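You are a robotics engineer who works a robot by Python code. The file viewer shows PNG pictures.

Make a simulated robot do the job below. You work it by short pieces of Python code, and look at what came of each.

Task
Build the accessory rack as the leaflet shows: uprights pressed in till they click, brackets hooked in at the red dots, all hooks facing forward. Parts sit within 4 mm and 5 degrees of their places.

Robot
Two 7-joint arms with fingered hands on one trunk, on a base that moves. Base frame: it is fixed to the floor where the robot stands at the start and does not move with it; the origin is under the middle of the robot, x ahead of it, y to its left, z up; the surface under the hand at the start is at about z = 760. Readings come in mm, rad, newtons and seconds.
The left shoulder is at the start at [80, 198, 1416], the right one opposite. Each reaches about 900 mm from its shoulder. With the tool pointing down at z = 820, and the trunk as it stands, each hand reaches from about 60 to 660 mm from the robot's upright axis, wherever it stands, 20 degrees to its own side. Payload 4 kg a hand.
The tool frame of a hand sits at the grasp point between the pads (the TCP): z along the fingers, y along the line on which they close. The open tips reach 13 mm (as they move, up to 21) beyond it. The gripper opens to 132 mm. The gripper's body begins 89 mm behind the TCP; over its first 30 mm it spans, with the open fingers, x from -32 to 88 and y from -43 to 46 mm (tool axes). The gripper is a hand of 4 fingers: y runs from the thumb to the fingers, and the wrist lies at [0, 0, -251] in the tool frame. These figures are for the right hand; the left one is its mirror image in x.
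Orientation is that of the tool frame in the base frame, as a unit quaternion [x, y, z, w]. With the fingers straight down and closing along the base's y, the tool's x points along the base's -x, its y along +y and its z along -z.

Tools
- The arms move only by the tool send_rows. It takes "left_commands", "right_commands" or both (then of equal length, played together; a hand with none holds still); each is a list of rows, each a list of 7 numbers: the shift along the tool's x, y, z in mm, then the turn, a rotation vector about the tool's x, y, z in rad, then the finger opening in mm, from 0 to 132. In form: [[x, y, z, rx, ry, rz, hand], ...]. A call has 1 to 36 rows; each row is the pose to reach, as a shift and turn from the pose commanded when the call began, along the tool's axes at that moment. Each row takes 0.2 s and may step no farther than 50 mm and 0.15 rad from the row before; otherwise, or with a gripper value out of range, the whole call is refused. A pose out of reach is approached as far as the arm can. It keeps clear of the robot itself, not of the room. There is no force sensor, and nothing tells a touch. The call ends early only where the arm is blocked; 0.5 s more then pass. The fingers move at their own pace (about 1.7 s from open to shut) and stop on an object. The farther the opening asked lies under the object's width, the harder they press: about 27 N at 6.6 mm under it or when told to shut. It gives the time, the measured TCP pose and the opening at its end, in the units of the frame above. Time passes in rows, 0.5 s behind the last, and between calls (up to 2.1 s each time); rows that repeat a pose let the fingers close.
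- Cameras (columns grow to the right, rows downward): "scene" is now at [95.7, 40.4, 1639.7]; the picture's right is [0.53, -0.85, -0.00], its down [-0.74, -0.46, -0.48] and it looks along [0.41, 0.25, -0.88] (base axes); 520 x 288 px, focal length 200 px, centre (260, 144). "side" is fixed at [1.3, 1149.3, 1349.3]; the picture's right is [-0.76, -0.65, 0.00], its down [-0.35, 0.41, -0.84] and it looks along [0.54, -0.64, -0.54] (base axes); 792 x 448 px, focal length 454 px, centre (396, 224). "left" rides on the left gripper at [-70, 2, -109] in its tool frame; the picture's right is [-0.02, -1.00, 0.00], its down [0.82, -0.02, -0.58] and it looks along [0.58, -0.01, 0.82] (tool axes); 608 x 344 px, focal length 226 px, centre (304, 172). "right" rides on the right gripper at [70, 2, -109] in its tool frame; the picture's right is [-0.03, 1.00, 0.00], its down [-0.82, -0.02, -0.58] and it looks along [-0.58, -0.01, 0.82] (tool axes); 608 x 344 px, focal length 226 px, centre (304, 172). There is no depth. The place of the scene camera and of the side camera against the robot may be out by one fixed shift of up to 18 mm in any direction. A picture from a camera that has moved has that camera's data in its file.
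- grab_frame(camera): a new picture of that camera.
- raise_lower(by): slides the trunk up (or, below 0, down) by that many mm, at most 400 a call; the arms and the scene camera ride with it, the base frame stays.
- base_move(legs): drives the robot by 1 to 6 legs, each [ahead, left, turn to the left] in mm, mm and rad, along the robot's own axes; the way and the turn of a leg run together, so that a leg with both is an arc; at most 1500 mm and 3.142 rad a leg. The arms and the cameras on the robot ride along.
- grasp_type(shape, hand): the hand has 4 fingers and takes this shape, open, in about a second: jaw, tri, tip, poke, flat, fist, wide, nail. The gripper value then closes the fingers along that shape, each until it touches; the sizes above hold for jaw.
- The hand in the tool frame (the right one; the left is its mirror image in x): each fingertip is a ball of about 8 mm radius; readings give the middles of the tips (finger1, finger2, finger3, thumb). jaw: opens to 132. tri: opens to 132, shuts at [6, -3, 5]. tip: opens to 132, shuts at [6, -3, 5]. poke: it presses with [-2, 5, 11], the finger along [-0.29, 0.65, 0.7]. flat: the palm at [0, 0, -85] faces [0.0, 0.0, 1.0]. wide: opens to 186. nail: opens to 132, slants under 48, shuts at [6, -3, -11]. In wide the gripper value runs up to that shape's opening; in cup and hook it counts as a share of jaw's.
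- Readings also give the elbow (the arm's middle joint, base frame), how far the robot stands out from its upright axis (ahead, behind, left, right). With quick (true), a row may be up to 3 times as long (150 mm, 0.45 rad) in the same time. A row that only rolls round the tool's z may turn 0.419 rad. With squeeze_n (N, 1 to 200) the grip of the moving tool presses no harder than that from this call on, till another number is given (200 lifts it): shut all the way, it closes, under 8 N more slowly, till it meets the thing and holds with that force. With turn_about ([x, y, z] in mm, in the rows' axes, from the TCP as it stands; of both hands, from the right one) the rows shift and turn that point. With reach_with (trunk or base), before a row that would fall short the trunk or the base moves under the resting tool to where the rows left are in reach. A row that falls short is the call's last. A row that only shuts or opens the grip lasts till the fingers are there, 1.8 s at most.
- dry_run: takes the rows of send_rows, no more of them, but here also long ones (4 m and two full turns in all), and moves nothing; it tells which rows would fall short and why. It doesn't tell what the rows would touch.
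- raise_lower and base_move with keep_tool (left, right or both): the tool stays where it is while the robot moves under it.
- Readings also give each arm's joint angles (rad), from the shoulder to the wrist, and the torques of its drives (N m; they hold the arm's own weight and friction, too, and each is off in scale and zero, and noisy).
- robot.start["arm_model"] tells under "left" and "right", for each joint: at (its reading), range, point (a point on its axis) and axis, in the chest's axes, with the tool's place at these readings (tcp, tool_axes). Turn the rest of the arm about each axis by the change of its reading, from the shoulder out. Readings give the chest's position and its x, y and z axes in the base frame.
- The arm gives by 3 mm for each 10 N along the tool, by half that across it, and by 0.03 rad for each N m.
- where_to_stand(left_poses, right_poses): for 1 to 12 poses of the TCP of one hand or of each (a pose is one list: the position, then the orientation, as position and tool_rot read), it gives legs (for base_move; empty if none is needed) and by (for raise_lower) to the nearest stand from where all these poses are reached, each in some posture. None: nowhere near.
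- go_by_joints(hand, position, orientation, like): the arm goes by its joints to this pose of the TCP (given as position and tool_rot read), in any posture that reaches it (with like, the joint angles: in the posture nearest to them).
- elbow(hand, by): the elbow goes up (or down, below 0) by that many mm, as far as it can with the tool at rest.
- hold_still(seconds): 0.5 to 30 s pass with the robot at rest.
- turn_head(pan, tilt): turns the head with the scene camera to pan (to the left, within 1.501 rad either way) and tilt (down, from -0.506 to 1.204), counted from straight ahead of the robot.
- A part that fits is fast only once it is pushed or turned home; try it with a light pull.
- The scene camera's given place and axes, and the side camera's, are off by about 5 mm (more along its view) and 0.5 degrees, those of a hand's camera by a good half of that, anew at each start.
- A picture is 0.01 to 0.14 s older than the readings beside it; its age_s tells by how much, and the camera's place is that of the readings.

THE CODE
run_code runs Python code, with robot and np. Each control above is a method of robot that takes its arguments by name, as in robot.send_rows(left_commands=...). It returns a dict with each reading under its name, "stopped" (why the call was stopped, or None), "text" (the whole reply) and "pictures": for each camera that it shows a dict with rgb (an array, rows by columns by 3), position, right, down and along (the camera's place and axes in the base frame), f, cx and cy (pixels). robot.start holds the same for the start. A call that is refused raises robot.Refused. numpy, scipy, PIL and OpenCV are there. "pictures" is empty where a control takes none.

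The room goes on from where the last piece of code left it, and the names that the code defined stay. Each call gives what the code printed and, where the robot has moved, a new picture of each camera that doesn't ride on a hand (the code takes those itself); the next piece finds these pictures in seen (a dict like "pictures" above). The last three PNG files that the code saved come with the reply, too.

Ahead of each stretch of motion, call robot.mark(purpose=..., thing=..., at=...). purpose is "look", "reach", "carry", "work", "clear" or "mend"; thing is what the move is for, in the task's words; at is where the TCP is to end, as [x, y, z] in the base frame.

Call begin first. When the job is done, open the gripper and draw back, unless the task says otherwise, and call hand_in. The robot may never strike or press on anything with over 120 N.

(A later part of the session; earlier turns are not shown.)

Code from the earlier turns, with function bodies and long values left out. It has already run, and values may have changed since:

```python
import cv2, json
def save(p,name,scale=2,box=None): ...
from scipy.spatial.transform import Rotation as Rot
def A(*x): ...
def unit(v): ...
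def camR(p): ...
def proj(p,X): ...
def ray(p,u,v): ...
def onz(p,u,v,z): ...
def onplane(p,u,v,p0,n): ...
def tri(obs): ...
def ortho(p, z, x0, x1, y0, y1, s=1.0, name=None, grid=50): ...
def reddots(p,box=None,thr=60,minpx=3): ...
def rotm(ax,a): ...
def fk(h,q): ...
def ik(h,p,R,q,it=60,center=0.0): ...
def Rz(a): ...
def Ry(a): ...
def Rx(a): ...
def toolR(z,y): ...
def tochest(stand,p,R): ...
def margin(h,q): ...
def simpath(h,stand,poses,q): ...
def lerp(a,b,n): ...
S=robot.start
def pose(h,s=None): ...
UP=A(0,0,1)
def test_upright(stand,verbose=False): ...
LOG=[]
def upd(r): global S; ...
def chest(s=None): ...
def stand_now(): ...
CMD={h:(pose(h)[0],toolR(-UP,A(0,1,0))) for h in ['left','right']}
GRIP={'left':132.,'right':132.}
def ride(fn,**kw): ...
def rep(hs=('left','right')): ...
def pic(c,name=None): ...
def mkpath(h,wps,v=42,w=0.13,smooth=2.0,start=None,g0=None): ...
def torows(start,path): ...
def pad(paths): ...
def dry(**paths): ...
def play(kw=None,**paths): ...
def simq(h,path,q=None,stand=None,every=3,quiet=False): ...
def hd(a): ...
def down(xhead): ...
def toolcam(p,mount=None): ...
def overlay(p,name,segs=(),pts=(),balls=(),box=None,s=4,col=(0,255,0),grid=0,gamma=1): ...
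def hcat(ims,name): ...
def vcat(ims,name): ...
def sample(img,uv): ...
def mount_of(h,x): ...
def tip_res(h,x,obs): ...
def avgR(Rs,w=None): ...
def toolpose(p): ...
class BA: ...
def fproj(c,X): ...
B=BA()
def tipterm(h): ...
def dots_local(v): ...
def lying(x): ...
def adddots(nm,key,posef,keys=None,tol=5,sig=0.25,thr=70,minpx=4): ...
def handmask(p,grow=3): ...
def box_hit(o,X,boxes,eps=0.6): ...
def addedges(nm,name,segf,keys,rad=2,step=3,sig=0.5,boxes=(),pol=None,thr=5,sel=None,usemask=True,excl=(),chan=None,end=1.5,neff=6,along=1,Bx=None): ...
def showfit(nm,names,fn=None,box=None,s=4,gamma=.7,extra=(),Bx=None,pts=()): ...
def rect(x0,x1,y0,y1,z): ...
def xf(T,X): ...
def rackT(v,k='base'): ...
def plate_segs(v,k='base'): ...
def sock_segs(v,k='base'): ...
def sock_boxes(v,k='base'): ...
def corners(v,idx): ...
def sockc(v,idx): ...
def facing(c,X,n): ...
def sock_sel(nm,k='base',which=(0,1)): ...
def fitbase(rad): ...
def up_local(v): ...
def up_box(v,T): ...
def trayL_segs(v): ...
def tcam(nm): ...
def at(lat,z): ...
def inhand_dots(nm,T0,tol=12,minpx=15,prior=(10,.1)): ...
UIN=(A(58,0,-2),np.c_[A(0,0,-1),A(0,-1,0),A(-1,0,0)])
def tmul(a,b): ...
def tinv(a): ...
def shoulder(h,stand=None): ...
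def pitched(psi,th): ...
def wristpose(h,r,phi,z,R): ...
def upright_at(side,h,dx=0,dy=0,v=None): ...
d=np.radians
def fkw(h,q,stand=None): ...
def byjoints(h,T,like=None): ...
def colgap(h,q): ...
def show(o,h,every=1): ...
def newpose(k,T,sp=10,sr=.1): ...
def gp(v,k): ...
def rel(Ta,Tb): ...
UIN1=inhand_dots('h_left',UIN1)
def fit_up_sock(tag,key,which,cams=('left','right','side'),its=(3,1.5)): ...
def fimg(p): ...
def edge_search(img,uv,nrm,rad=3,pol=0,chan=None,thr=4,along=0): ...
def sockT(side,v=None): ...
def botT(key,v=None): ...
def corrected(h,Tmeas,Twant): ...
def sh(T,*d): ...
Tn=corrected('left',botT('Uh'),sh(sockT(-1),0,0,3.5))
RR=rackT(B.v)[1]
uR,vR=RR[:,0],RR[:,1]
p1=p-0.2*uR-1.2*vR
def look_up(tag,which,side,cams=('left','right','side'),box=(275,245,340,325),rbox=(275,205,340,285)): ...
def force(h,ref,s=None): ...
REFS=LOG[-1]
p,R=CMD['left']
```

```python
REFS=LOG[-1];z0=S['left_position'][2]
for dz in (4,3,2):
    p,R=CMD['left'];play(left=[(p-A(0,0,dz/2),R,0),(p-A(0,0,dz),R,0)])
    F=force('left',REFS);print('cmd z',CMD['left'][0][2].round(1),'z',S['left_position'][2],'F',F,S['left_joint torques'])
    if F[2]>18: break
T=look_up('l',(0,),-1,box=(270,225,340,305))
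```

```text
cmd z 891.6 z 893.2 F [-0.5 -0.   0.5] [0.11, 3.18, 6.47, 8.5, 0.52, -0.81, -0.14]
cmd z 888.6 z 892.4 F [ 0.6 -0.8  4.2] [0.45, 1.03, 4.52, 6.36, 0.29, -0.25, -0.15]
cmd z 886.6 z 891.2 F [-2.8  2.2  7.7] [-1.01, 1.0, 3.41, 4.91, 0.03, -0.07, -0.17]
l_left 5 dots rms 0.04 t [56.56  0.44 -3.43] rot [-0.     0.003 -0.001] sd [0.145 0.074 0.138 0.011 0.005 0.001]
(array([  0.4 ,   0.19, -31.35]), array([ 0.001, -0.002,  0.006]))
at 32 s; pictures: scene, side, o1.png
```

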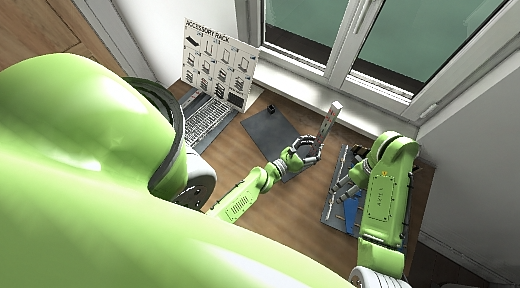

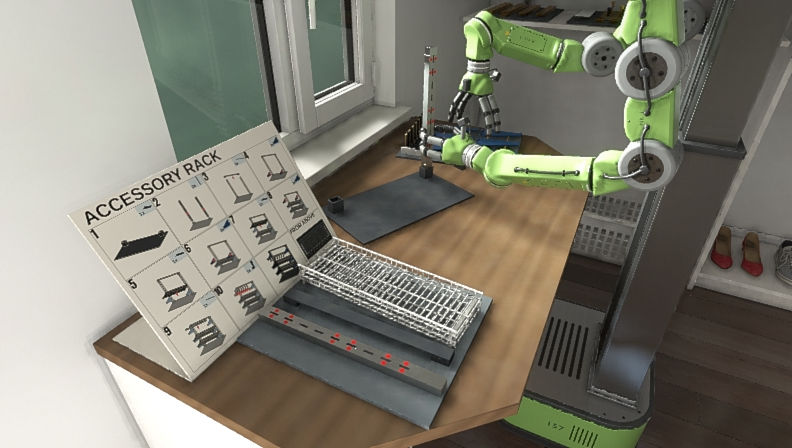

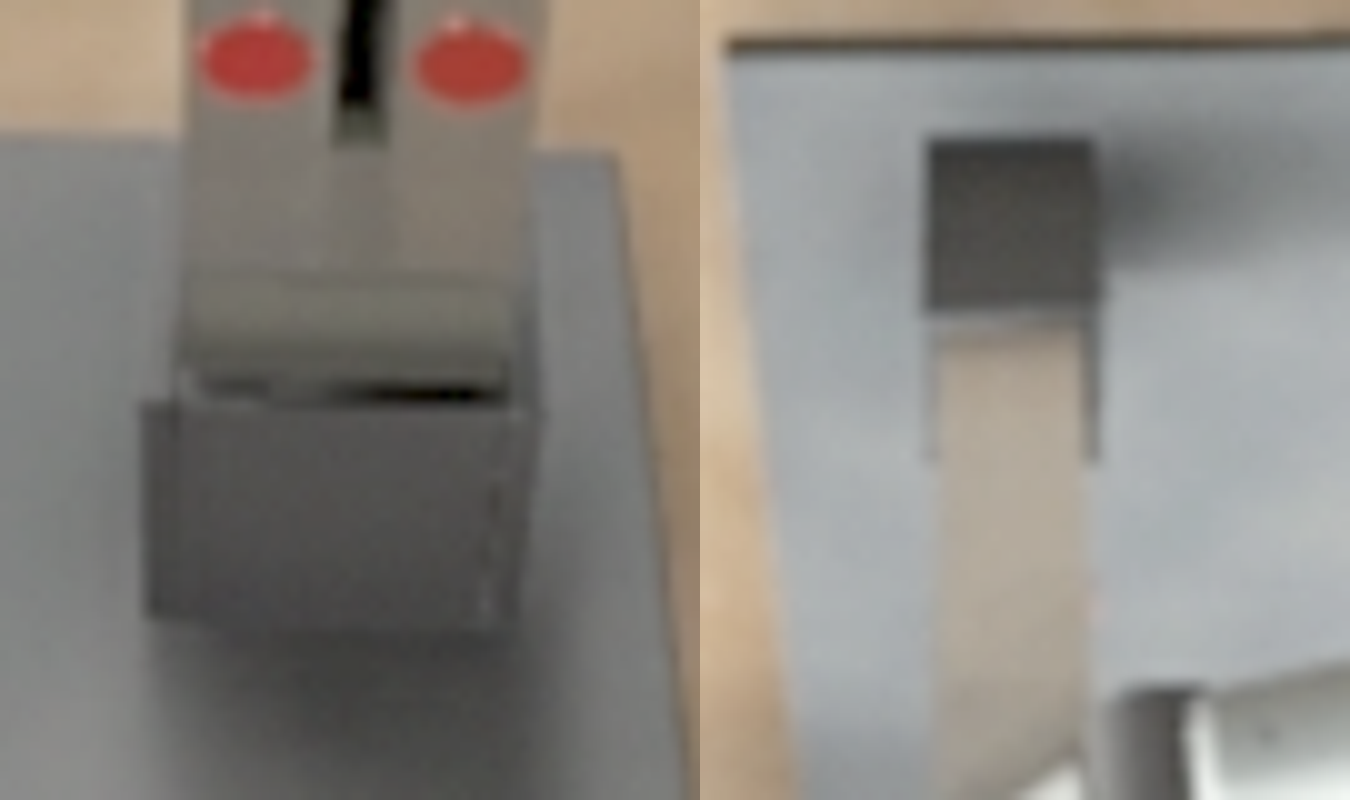

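```python
for dz in (4,4):
    p,R=CMD['left'];play(left=[(p-A(0,0,dz/2),R,0),(p-A(0,0,dz),R,0)])
    F=force('left',REFS);print('cmd z',CMD['left'][0][2].round(1),'z',S['left_position'][2],'F',F,S['left_joint torques']);rep(['left'])
    if F[2]>22: break
T=look_up('m',(0,),-1,box=(270,225,340,305))
```

```text
cmd z 882.6 z 890.9 F [-3.6  3.1 15. ] [-0.92, -1.66, -0.05, 1.01, -0.58, 0.71, -0.12]
left at [668.9 210.9 890.9] off [3.8 1.9 8.3] rot off [ 0.001 -0.018  0.004] w 25.1 q [-0.18 -0.34 -0.13  1.8   2.44 -0.41 -0.67]
t 32.1 stand [ 201.7     34.3      0.245 1315.4  ]
cmd z 878.6 z 891.4 F [-5.4  4.4 23.3] [-1.72, -4.67, -3.53, -3.24, -1.01, 1.86, -0.16]
left at [668.7 209.6 891.4] off [ 3.6  0.6 12.8] rot off [-0.    -0.025  0.004] w 24.9 q [-0.18 -0.33 -0.13  1.79  2.47 -0.42 -0.7 ]
t 32.8 stand [ 200.5     33.9      0.245 1314.7  ]
m_left 6 dots rms 0.11 t [56.02  0.4  -4.01] rot [-0.003  0.017 -0.004] sd [0.127 0.067 0.129 0.011 0.005 0.001]
(array([  0.48,   0.2 , -31.54]), array([ 0.003, -0.002,  0.007]))
at 33 s; pictures: scene, side, o1.png
```

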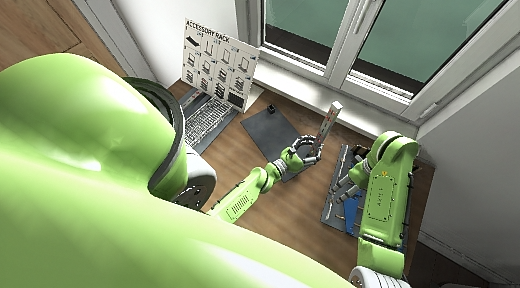

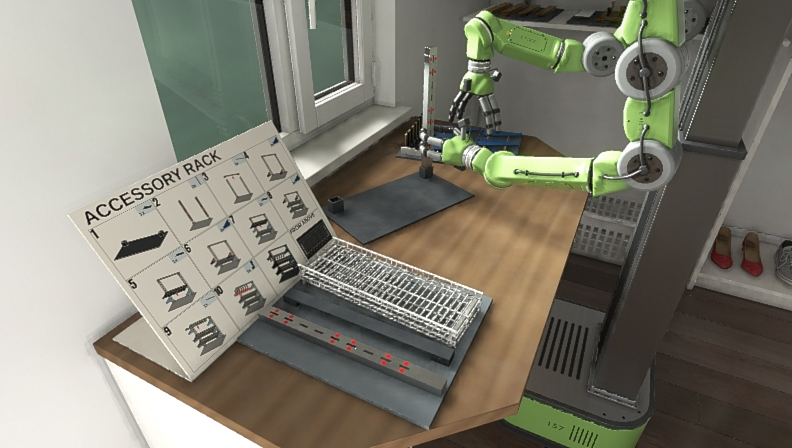

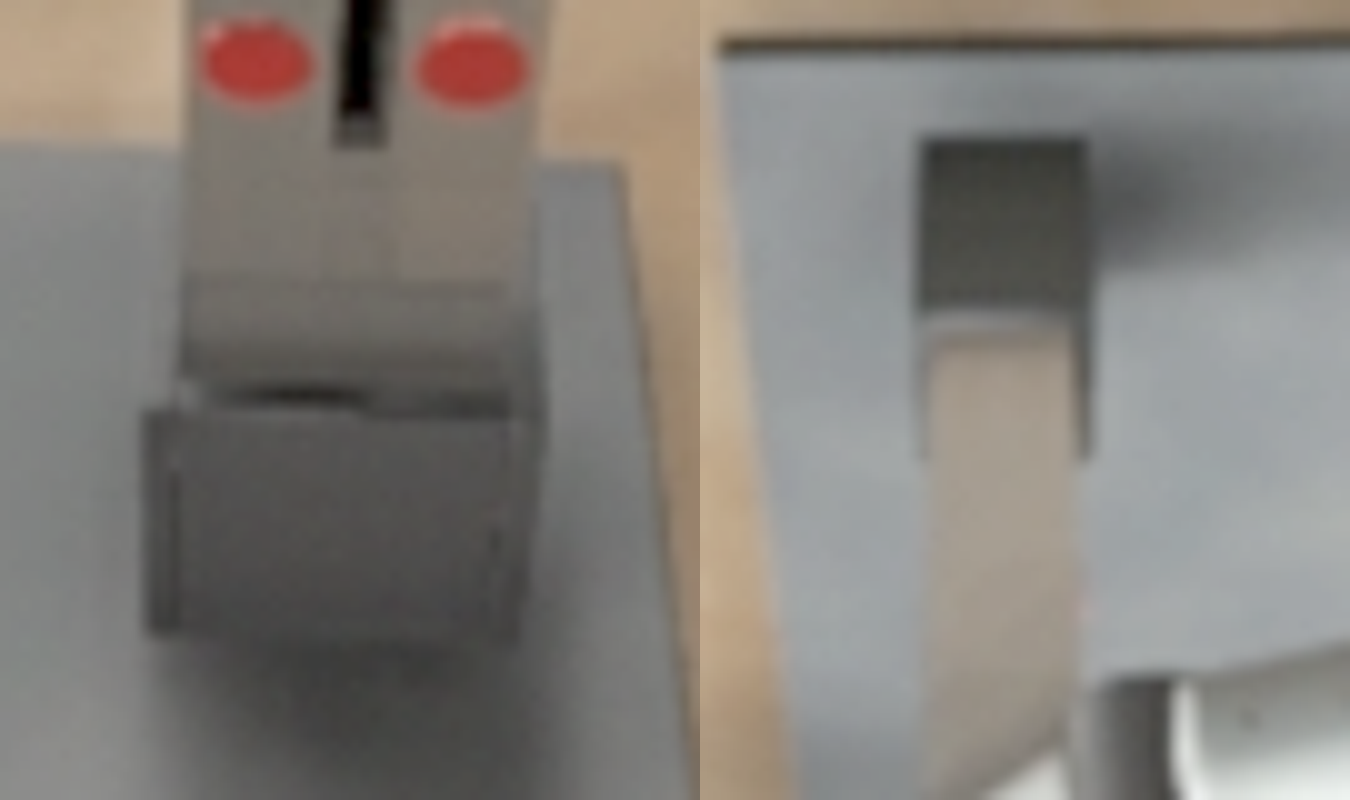

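```python
p,R=CMD['left']
play(left=mkpath('left',[dict(p=A(p[0],p[1],894.0),v=6)],smooth=1));rep(['left']);print('F',force('left',REFS),S['left_joint torques'])
T=look_up('n',(0,),-1,box=(270,225,340,305))
```

```text
left at [668.6 210.  890.7] off [ 3.5  1.  -3.3] rot off [ 0.001 -0.002  0.003] w 24.9 q [-0.18 -0.36 -0.11  1.83  2.38 -0.39 -0.62]
t 33.9 stand [ 203.7     33.7      0.245 1313.1  ]
F [ 2.4 -1.6 -8.6] [0.58, 5.63, 10.49, 13.03, 1.09, -1.75, -0.12]
n_left 4 dots rms 0.02 t [56.96  0.54 -2.82] rot [ 0.002 -0.005 -0.001] sd [0.174 0.073 0.174 0.011 0.006 0.001]
(array([  0.71,   0.13, -31.93]), array([ 0.002, -0.004,  0.003]))
at 34 s; pictures: scene, side, o1.png
```

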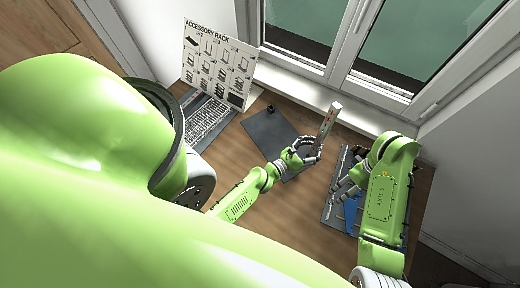

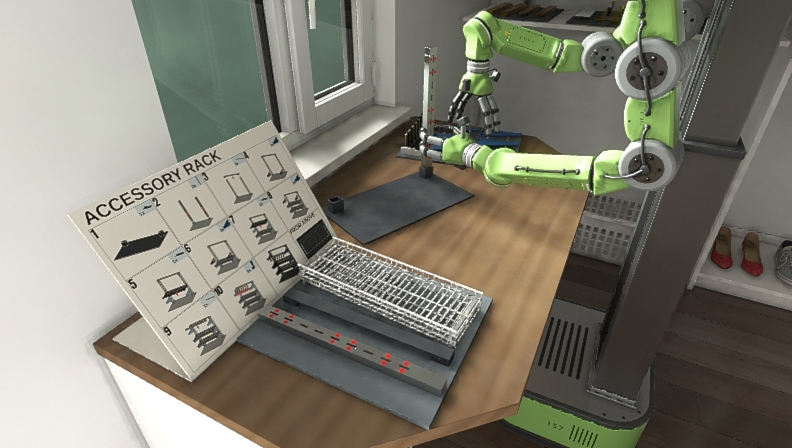

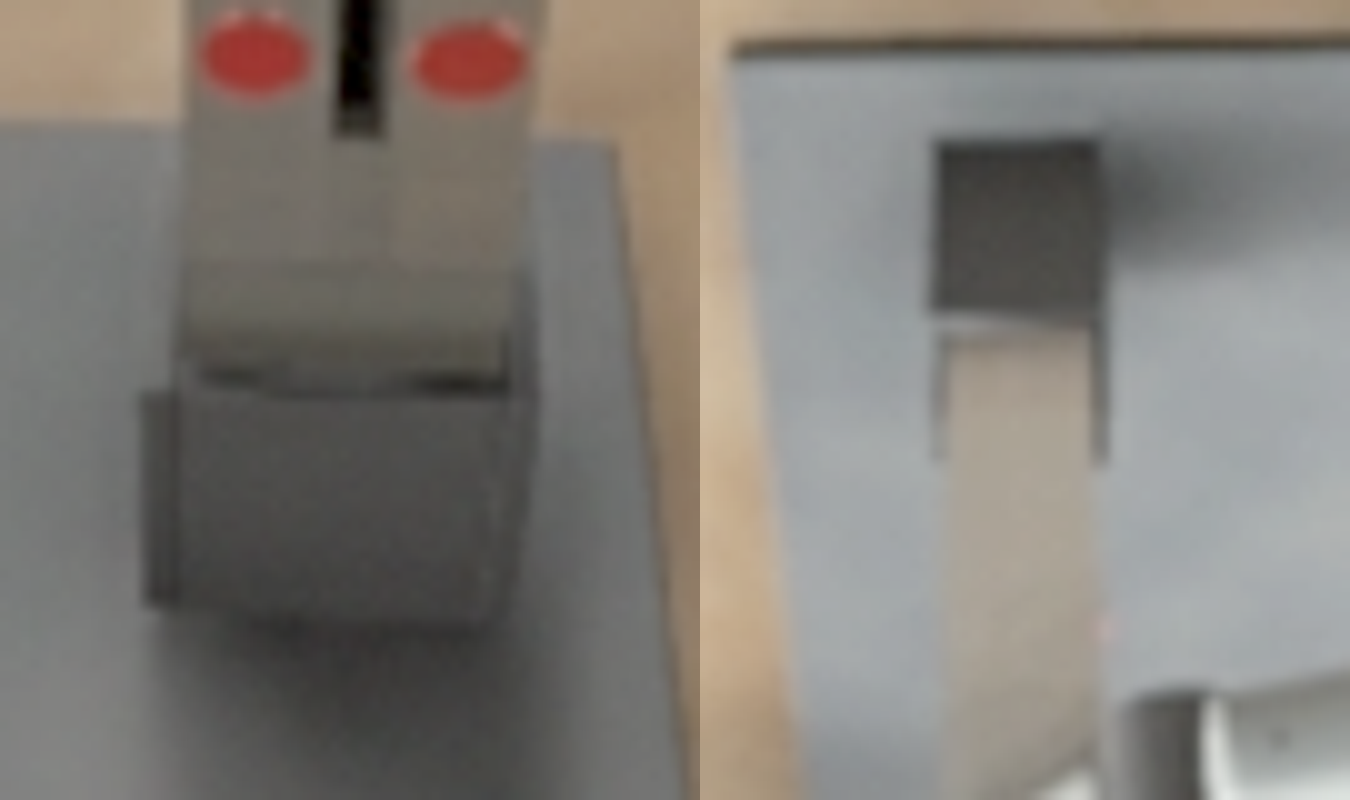

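```python
B.terms=[t for t in B.terms if not any(t[0].endswith(f'@{x}_{c}') or t[0].startswith(f'dots_{x}_') for x in 'jklm' for c in('left','right','side'))]
hcat([overlay(B.cam('c_left'),None,box=(350,90,440,220),s=7,grid=10,gamma=.6),overlay(B.cam('b_left'),None,box=(180,100,270,230),s=7,grid=10,gamma=.6)],'o1.png')
hcat([overlay(B.cam('n_side'),None,box=(275,275,335,325),s=11,grid=10,gamma=.55),overlay(B.cam('n_side'),None,box=(410,325,470,375),s=11,grid=10,gamma=.55)],'o2.png')
overlay(B.cam('g_left'),'o3.png',box=(0,0,200,200),s=5,grid=20,gamma=.6);
```

```text
at 34 s; pictures: o1.png, o2.png, o3.png
```

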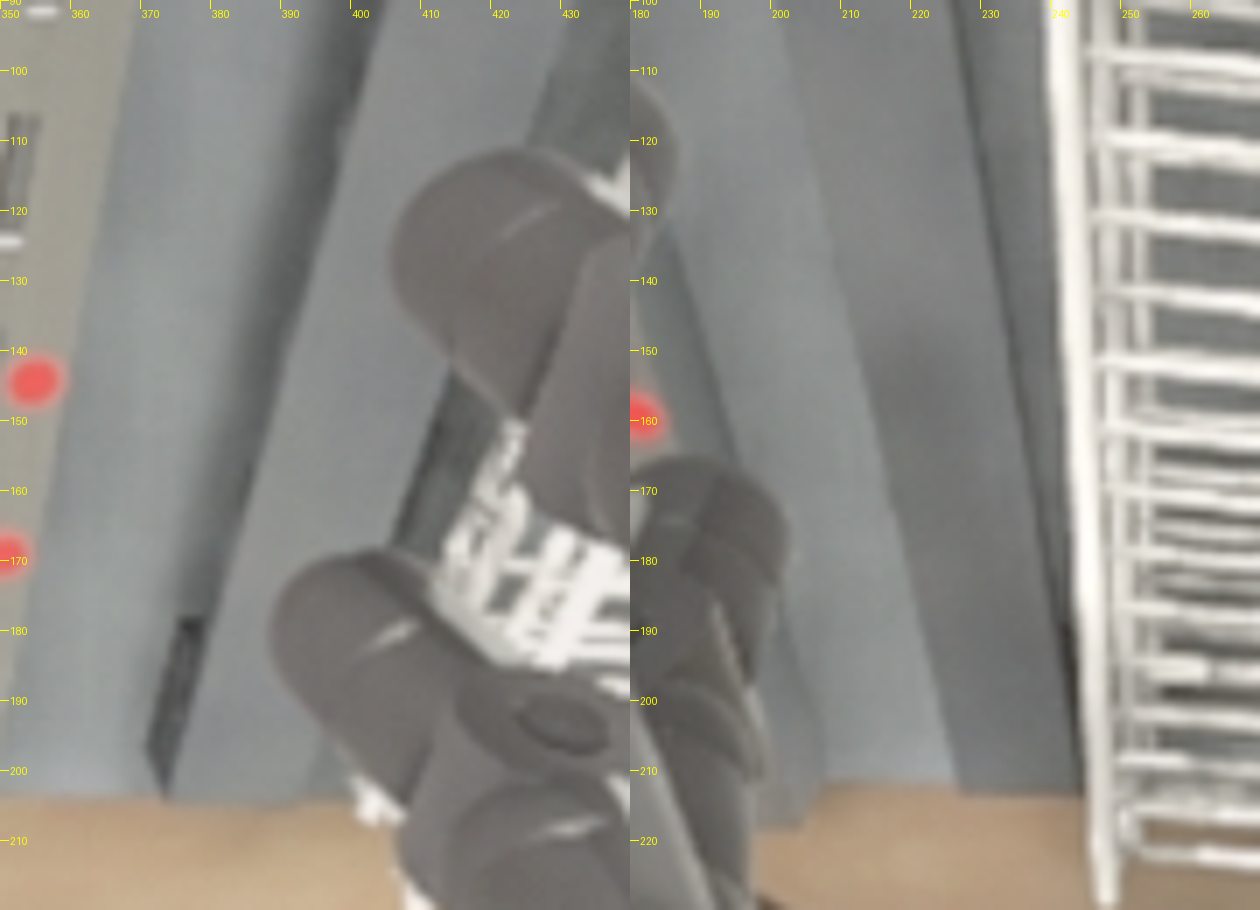

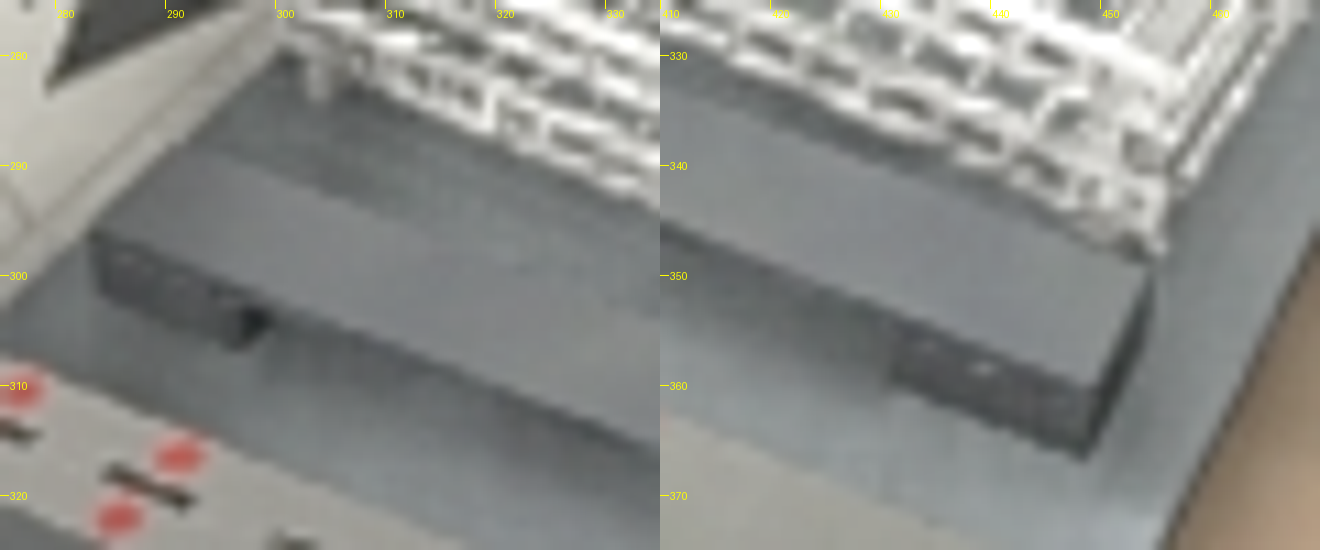

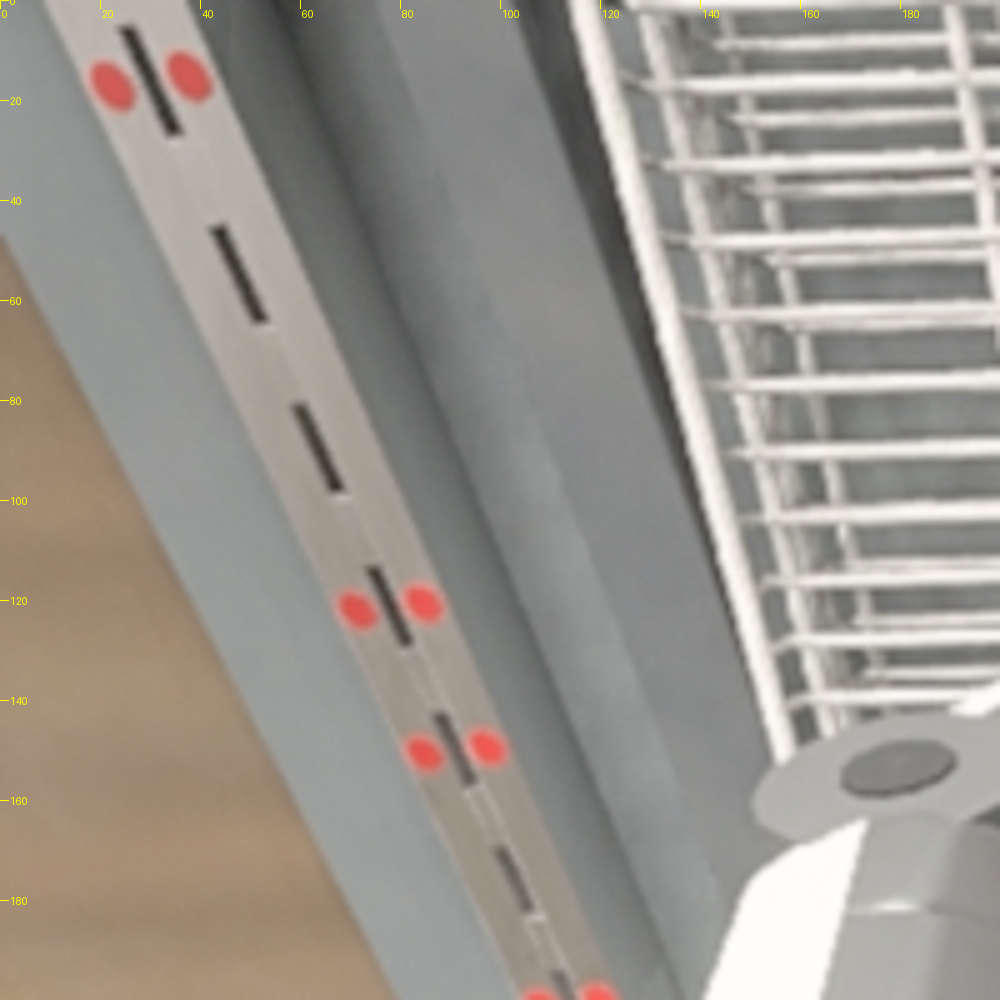

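```python
X1,e=tri([(B.cam('n_side'),449.3,360.3),(B.cam('c_left'),373.5,204.5),(B.cam('b_left'),227,213.3)]);print(X1,e)
X2=onz(B.cam('n_side'),283,295.8,X1[2]);X3=onz(B.cam('n_side'),455.3,349.6,X1[2]);print(X2,X3,np.linalg.norm(X2-X1),np.linalg.norm(X3-X1))
cen=(X1+X2)/2+(X3-X1)/2
B.add('bar0',[*cen,0.2247],[10,10,10,.05]);B.add('cdim',[166,12.3,3,16,32],[6,2,1,4,3]) # half length, half width, plate thickness, cap height, cap length
def bar_local(v):
    L,w,t,hc,c=v['cdim'];o=rect(-L,L,-w,w,0)   # 0 near end,1 left,2 far end,3 right
    for sx in(-1,1):
        x0,x1=sorted([sx*L,sx*(L-c)]);o+=rect(x0,x1,-w,w,-hc)+[((x,y,-t),(x,y,-hc)) for x,y in[(x0,-w),(x0,w),(x1,w),(x1,-w)]]
    o+=[((-L+c,w,-t),(L-c,w,-t)),((-L+c,-w,-t),(L-c,-w,-t))]
    return np.array(o,float)
def bar_boxes(v,T):
    L,w,t,hc,c=v['cdim'];return [(*T,(-L,-w,-t),(L,w,0)),(*T,(-L,-w,-hc),(-L+c,w,0)),(*T,(L-c,-w,-hc),(L,w,0))]
T4=lambda v,k:(v[k][:3],Rz(v[k][3]))
bs=lambda v:xf(T4(v,'bar0'),bar_local(v))
for rad in(2.5,1.5):
    bx=bar_boxes(B.v,T4(B.v,'bar0'))
    addedges('n_side','bar',bs,['bar0','cdim'],rad=rad,boxes=bx,sel=[0,1,2,4,5,13,10,17,18],thr=3,step=2)
    addedges('c_left','bar',bs,['bar0','cdim'],rad=rad,boxes=bx,sel=[0,1,3,5,10],thr=3,step=2,excl=[(420,0,608,115)])
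    addedges('b_left','bar',bs,['bar0','cdim'],rad=rad,boxes=bx,sel=[0,1,3],thr=2,step=2,pol={3:0})
    addedges('d_left','bar',bs,['bar0','cdim'],rad=rad,boxes=bx,sel=[1],thr=2,step=2)
    B.solve(free=['bar0','cdim'],verbose=False)
B.pr('bar0','cdim')
x=B.v['U2'];uU=hd(x[3]);vU=np.cross(UP,uU);print('bar centre from U2',(B.v['bar0'][:3]-x[:3])@vU)
hcat([showfit('n_side',['bar'],box=(275,275,335,325),s=11,gamma=.55),showfit('n_side',['bar'],box=(410,325,470,375),s=11,gamma=.55)],'o1.png')
hcat([showfit('c_left',['bar'],box=(350,90,440,220),s=7,gamma=.6),showfit('b_left',['bar'],box=(180,100,270,230),s=7,gamma=.6)],'o2.png')
G2=x[:3]+uU*(125-67)+vU*0.5;RU=down(x[3]+np.pi)
p,R=CMD['left']
wps=[dict(p=p-A(0,0,3.3),g=45,n=2),dict(p=p-30*uR+A(0,0,0),g=60,v=18),dict(p=[640,330,900],R=pitched(-.15,d(62)),v=38),dict(p=[530,610,895],R=pitched(.1,d(15))),dict(p=[G2[0]+12,G2[1]-20,875],R=RU,g=40),dict(p=[G2[0],G2[1],812],g=32,v=25)]
pl=mkpath('left',wps);simq('left',pl,every=2);dry(left=pl);
```

```text
[241.404 722.292 784.455] [0.18, 0.27, 0.11]
[562.798 795.858 784.455] [246.49  697.838 784.455] 329.70591325735796 24.978073923901214
bar0 [405.361  747.1552 785.2958   0.2242] +- [0.2528 0.1085 0.1579 0.0011]
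cdim [165.4399  12.1677   3.      17.3159  27.5485] +- [0.2722 0.0952 1.     0.3823 0.95  ]
bar centre from U2 -57.80225789294108
0 [-0.18 -0.37 -0.11  1.84  2.34 -0.38 -0.58] err 0.0 0.0 m 0.35 col 45
2 [-0.18 -0.36 -0.11  1.83  2.35 -0.39 -0.59] err 0.0 0.0 m 0.34 col 45
4 [-0.15 -0.4  -0.11  1.86  2.34 -0.42 -0.57] err 0.0 0.0 m 0.34 col 42
6 [ 0.05 -0.51  0.    1.96  1.63 -0.55  0.17] err 0.0 0.0 m 0.45 col 12
8 [ 0.26 -0.52  0.18  2.01  1.16 -0.95  0.82] err 0.0 0.0 m 0.55 col -13
10 [ 0.45 -0.45  0.31  2.    1.09 -1.41  1.15] err 0.0 0.0 m 0.56 col 20
12 [ 0.6  -0.33  0.42  1.9   1.14 -1.83  1.38] err 0.0 0.0 m 0.66 col 38
14 [ 0.69 -0.16  0.51  1.71  1.17 -2.16  1.55] err 0.0 0.0 m 0.7 col 64
16 [ 0.75  0.04  0.54  1.48  1.14 -2.37  1.65] err 0.0 0.0 m 0.49 col 95
18 [ 0.87  0.18  0.5   1.33  1.11 -2.44  1.6 ] err 0.0 0.0 m 0.42 col 113
20 [ 0.99  0.33  0.41  1.2   1.02 -2.43  1.48] err 0.0 0.0 m 0.43 col 132
22 [ 1.08  0.54  0.26  1.04  0.87 -2.32  1.31] err 0.0 0.0 m 0.55 col 157
24 [ 1.12  0.66  0.11  0.92  0.71 -2.08  1.14] err 0.0 0.0 m 0.56 col 172
26 [ 1.13  0.73  0.04  0.84  0.63 -1.95  1.06] err 0.0 0.0 m 0.49 col 180
dry 27 rows: left hand would fall short: row 8, 9, 10, 11, 12, 13, 14, 15, 16, 17, 18, 19, 20, 21, 22, 23, 24, 25, 26, 27 (row 8: the arm would meet the robot's body; short by 26.0 mm and 0.105 rad; another posture of the arm reaches the last pose; with reach_with the robot looks for a place from which the rows are in reach)
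left fingertips at the last pose, as now bent (base frame): [[359.0, 813.0, 807.0], [324.0, 806.0, 806.0], [331.0, 773.0, 807.0], [368.0, 780.0, 807.0]]
at 34 s; pictures: scene, side, o1.png, o2.png
```

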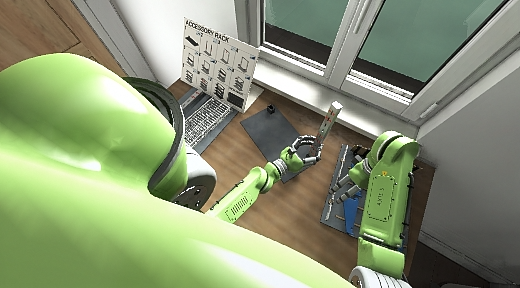

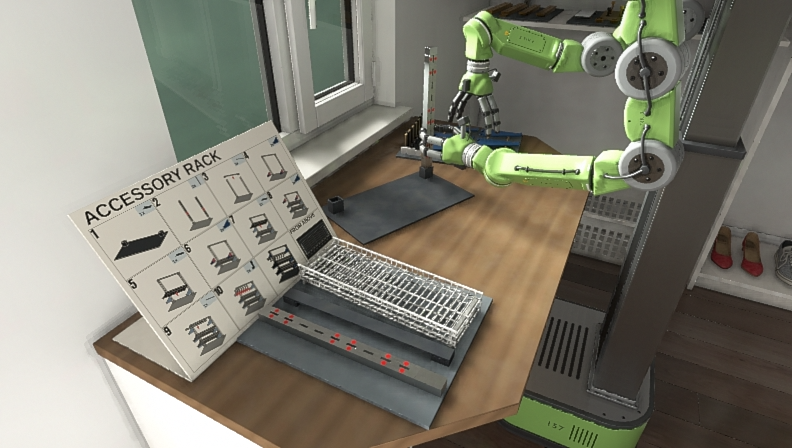

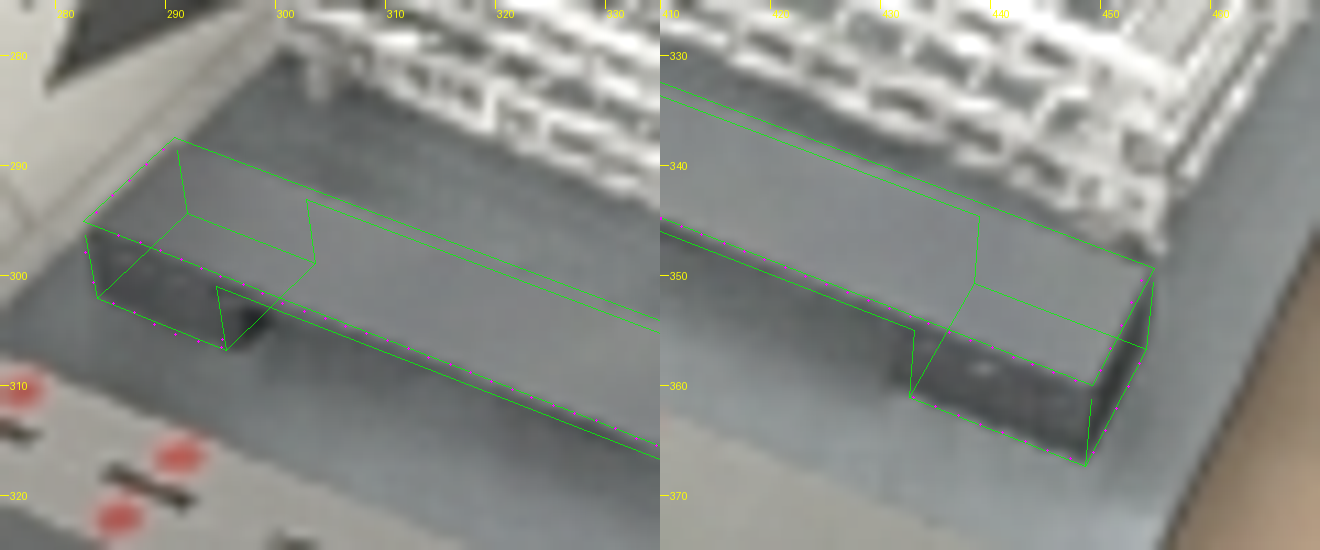

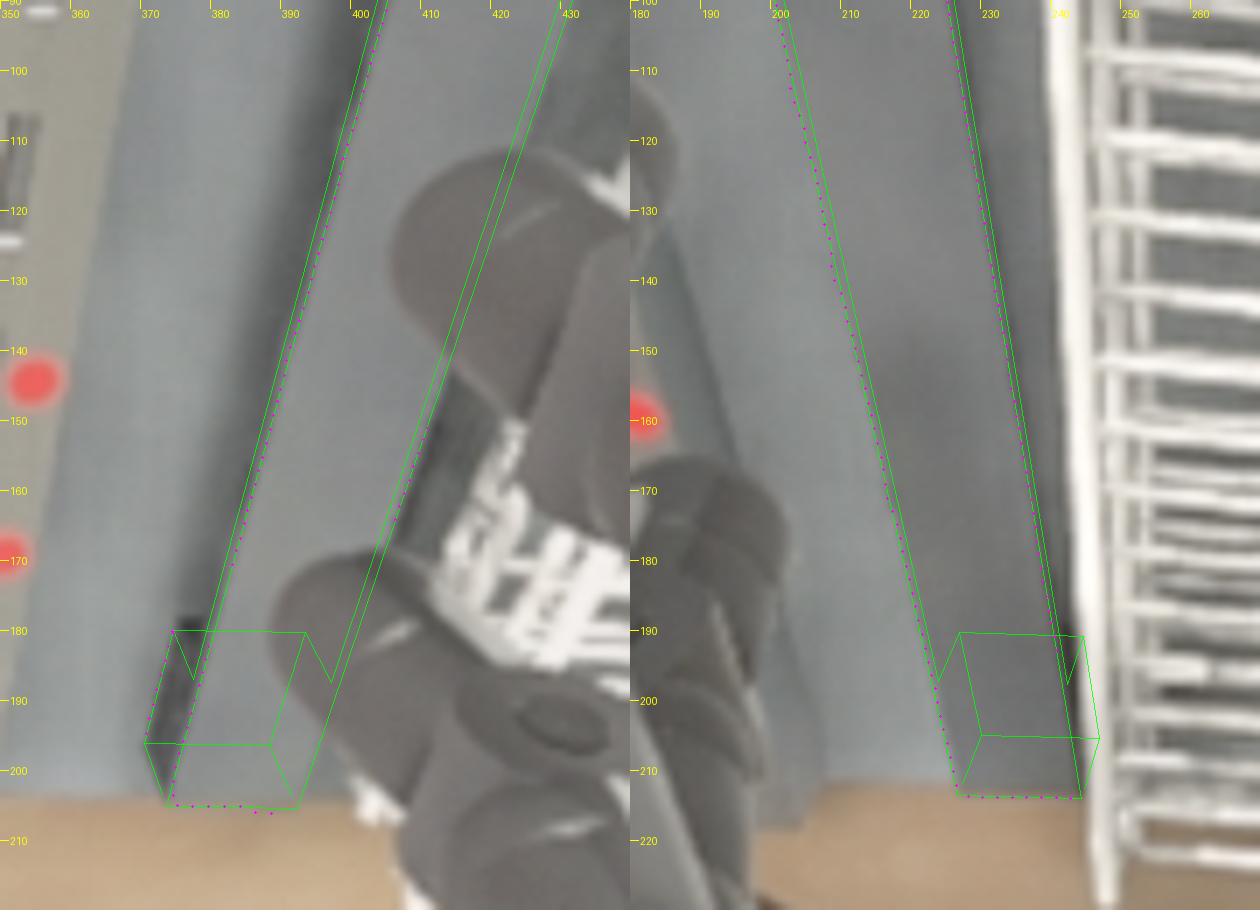

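```python
p,R=CMD['left']
wps=[dict(p=p-A(0,0,3.3),g=45,n=2),dict(p=p-28*uR+A(0,0,0),g=60,v=16),dict(p=[655,270,900],R=pitched(-.19,d(84)),v=30),dict(p=[700,420,905],R=pitched(-.1,d(58)),v=38),dict(p=[545,610,895],R=pitched(.1,d(17))),dict(p=[G2[0]+12,G2[1]-20,875],R=RU,g=40),dict(p=[G2[0],G2[1],812],g=32,v=25)]
pl=mkpath('left',wps);o=simq('left',pl,quiet=True);print([round(colgap('left',x[0])) for x in o]);dr=dry(left=pl)
for pp,RR_,g in pl[:10]: print(((pp-p)@RR).round(0),round(g),end='; ')
if 'every row is in reach' in dr['text']:
    robot.mark(purpose='clear',thing='upright',at=list(map(float,pl[6][0])))
    r=play(left=pl[:7])
    robot.mark(purpose='reach',thing='second upright',at=[G2[0],G2[1],783])
    if not r['stopped']: play(left=pl[7:])
    rep();save(pic('left','o_left'),'l.png',2)
```

```text
[45, 45, 45, 44, 42, 34, 16, -4, 1, 31, 45, 57, 66, 71, 78, 86, 96, 106, 113, 119, 126, 135, 147, 159, 167, 174, 179, 181]
dry 28 rows: left hand would fall short: row 8, 9, 10, 11, 12, 13, 14, 15, 16, 17, 18, 19, 20, 21, 22, 23, 24, 25, 26, 27, 28 (row 8: the arm would meet the robot's body; short by 11.0 mm and 0.017 rad; another posture of the arm reaches the last pose; with reach_with the robot looks for a place from which the rows are in reach)
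left fingertips at the last pose, as now bent (base frame): [[359.0, 813.0, 807.0], [324.0, 806.0, 806.0], [331.0, 773.0, 807.0], [368.0, 780.0, 807.0]]
[ 0.  0. -0.] 4; [ 0.  0. -1.] 15; [ 0.  0. -2.] 30; [-3.  0. -3.] 42; [-14.   0.  -2.] 53; [-24.   9.   1.] 58; [-25.  31.   3.] 60; [-21.  63.   6.] 60; [-18.  96.   7.] 60; [-14. 134.   8.] 60;
at 34 s; pictures: scene, side
```

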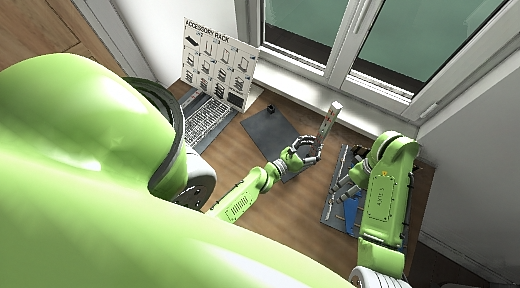

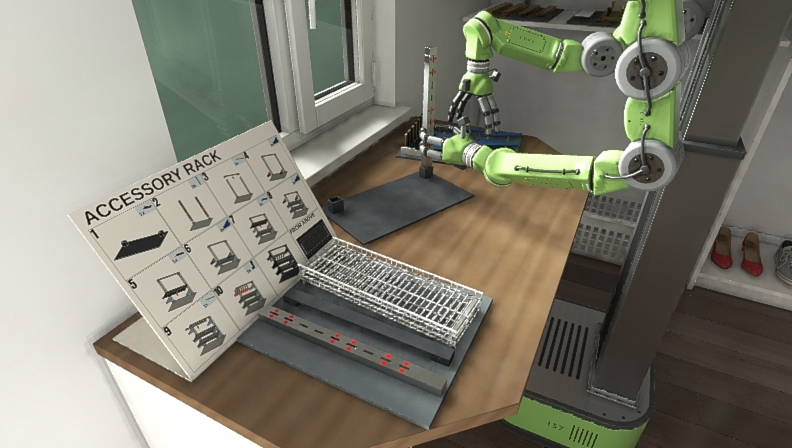

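```python
p,R=CMD['left']
wps=[dict(p=p-A(0,0,3.3),g=45,n=2),dict(p=p-30*uR,R=pitched(-.19,d(82)),g=60,v=16),dict(p=p-38*uR+35*vR+A(0,0,5),R=pitched(-.17,d(55)),v=30),dict(p=[705,390,900],R=pitched(-.05,d(42)),v=38),dict(p=[545,610,895],R=pitched(.1,d(17))),dict(p=[G2[0]+12,G2[1]-20,875],R=RU,g=40),dict(p=[G2[0],G2[1],812],g=32,v=25)]
pl=mkpath('left',wps);o=simq('left',pl,quiet=True);print([round(colgap('left',x[0])) for x in o]);dr=dry(left=pl)
for pp,RR_,g in pl[:12]: print(((pp-p)@RR).round(0),round(g),end='; ')
if 'every row is in reach' in dr['text'] and min(colgap('left',x[0]) for x in o)>3:
    robot.mark(purpose='reach',thing='second upright',at=[G2[0],G2[1],783])
    r=play(left=pl)
    rep();save(pic('left','o_left'),'l.png',2)
```

```text
[45, 45, 45, 44, 42, 39, 35, 31, 28, 21, 9, 2, 19, 32, 39, 44, 50, 58, 67, 77, 85, 92, 101, 113, 126, 140, 152, 160, 167, 170]
dry 30 rows: every row is in reach
left fingertips at the last pose, as now bent (base frame): [[359.0, 813.0, 807.0], [324.0, 806.0, 806.0], [331.0, 773.0, 807.0], [368.0, 780.0, 807.0]]
[ 0.  0. -0.] 4; [ 0.  0. -1.] 15; [ 0.  0. -2.] 30; [-4.  0. -3.] 44; [-16.   0.  -2.] 53; [-27.   3.   0.] 58; [-32.  10.   1.] 60; [-35.  20.   3.] 60; [-36.  31.   4.] 60; [-33.  53.   5.] 60; [-24.  87.   5.] 60; [-13. 123.   6.] 60;
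at 34 s; pictures: scene, side
```

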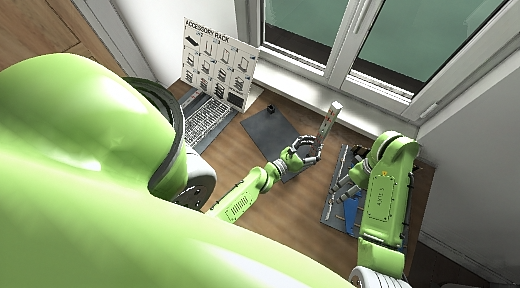

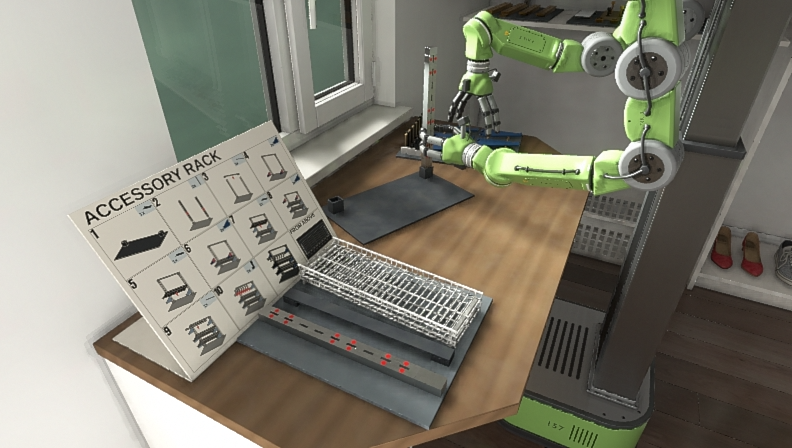

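```python
p,R=CMD['left'];p1=p-A(0,0,3.3)
wps=[dict(p=p1-30*uR,R=pitched(-.19,d(80)),g=60,v=16),dict(p=p1-38*uR+45*vR+A(0,0,8),R=pitched(-.1,d(47)),v=30),dict(p=[720,375,900],R=pitched(.0,d(36)),v=38),dict(p=[545,610,895],R=pitched(.1,d(15))),dict(p=[G2[0]+12,G2[1]-20,875],R=RU,g=40),dict(p=[G2[0],G2[1],812],g=32,v=25)]
pl=[(p1,R,0),(p1,R,45)]+mkpath('left',wps,start=(p1,R),g0=45);o=simq('left',pl,quiet=True);print([round(colgap('left',x[0])) for x in o]);dr=dry(left=pl)
if 'every row is in reach' in dr['text'] and min(colgap('left',x[0]) for x in o)>3:
    robot.mark(purpose='reach',thing='second upright',at=[G2[0],G2[1],783])
    r=play(left=pl)
    rep();save(pic('left','o_left'),'l.png',2)
```

```text
[45, 45, 44, 42, 39, 37, 35, 34, 33, 27, 18, 13, 24, 35, 39, 44, 50, 57, 66, 75, 83, 90, 99, 110, 124, 138, 149, 158, 165, 168]
dry 30 rows: every row is in reach
left fingertips at the last pose, as now bent (base frame): [[359.0, 813.0, 807.0], [324.0, 806.0, 806.0], [331.0, 773.0, 807.0], [368.0, 780.0, 807.0]]
left at [345.6 793.  810.4] off [ 3.1  0.3 -1.6] rot off [ 0.001 -0.01  -0.001] w 33.2 q [ 1.13  0.59  0.41  0.53  0.59 -1.84  1.  ]
right at [641.8  32.1 882.6] off [ 0.3 -0.8  1.4] rot off [0. 0. 0.] w 132.0 q [-0.25 -0.61  1.44  1.01  2.28  2.33 -0.18]
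t 41.8 stand [ 204.2     36.6      0.245 1313.1  ]
at 42 s; pictures: scene, side, l.png
```

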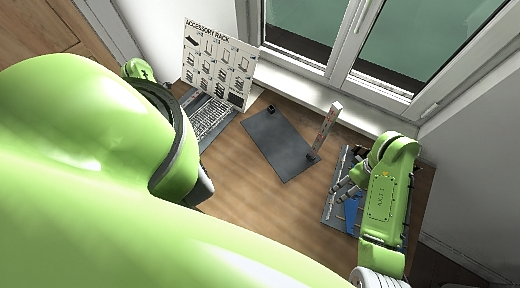

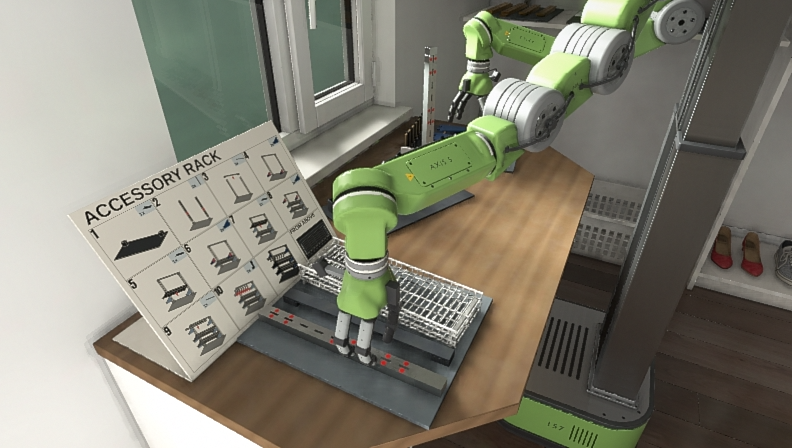

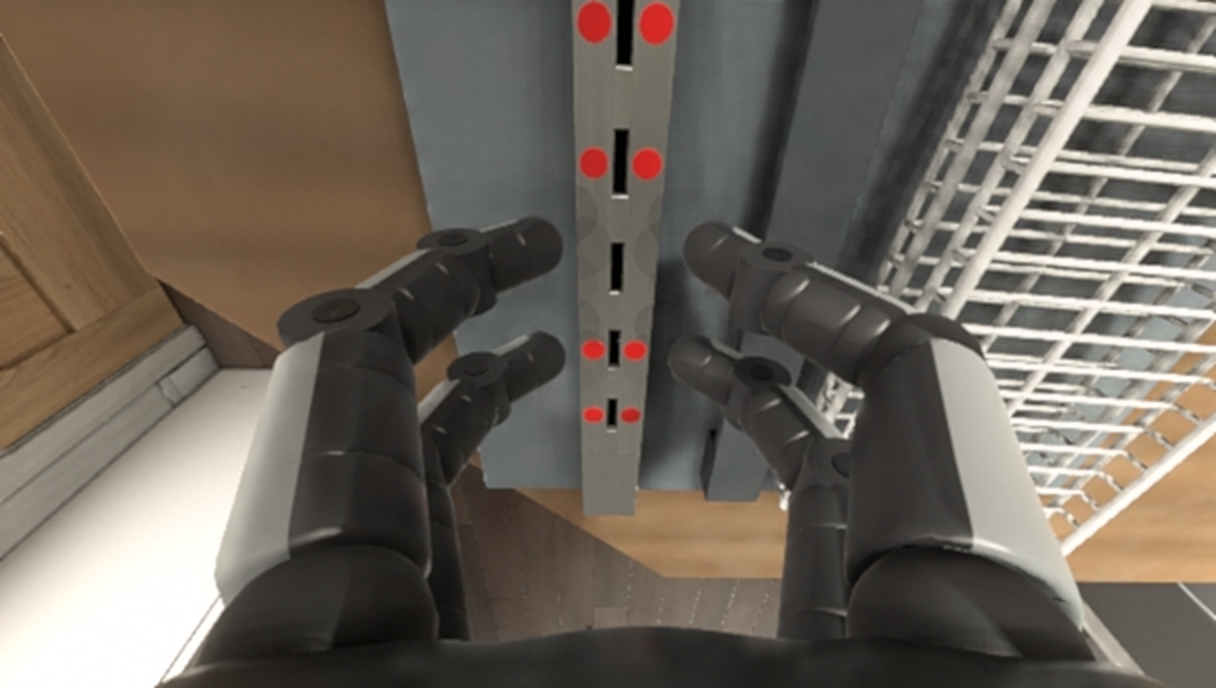

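```python
import re
def sync(h,quiet=False):
    ft=A(S[h+'_fingertips']).mean(0);out=[]
    for dv in ([0,0,0],[1500,0,0],[0,1500,0],[0,0,1500]):
        t=robot.dry_run(**{h+'_commands':[[*dv,0,0,0,GRIP[h]]]})['text']
        out.append(np.array(json.loads(re.search(r'\(base frame\): (\[\[.*?\]\])',t).group(1))).mean(0))
    R=avgR([np.array([o-out[0] for o in out[1:]]).T/1500]);p=out[0]-R@ft
    if not quiet: print('sync',h,(p-CMD[h][0]).round(1),Rot.from_matrix(R@CMD[h][1].T).as_rotvec().round(4))
    CMD[h]=(p,R)
sync('left');sync('right');rep()
T=inhand_dots('o_left',(A(61,0,25),UIN[1]))
B.usepic('o_left');Tw=tmul(B.tool('o_left'),T);print(Tw[0])
Twant=tmul(Tw,tinv((A(57.5,0,-2.8),UIN[1])))
hdg=np.arctan2(Tw[1][1,2],Tw[1][0,2]);Twant=(Twant[0],down(hdg+np.pi))
Tn=corrected('left',B.tool('o_left'),Twant);print(Twant[0],Tn[0],hdg)
```

```text
sync left [ 2.8  0.9 -1.1] [ 0.001 -0.01   0.002]
sync right [-0.9 -2.4  1.7] [ 0.002 -0.001 -0.002]
left at [345.6 793.  810.4] off [ 0.2 -0.6 -0.5] rot off [-0.    -0.    -0.003] w 33.2 q [ 1.13  0.59  0.41  0.53  0.59 -1.84  1.  ]
right at [641.8  32.1 882.6] off [ 1.2  1.6 -0.3] rot off [-0.002  0.001  0.002] w 132.0 q [-0.25 -0.61  1.44  1.01  2.28  2.33 -0.18]
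t 41.8 stand [ 204.2     36.6      0.245 1313.1  ]
o_left 6 dots rms 0.04 t [61.1   0.34 24.45] rot [-0.003  0.001 -0.001] sd [0.181 0.079 0.181 0.011 0.006 0.001]
[286.167 779.07  785.922]
[342.246 791.87  783.588] [342.027 793.181 783.508] 0.22433233073404132
at 42 s; pictures: scene, side
```

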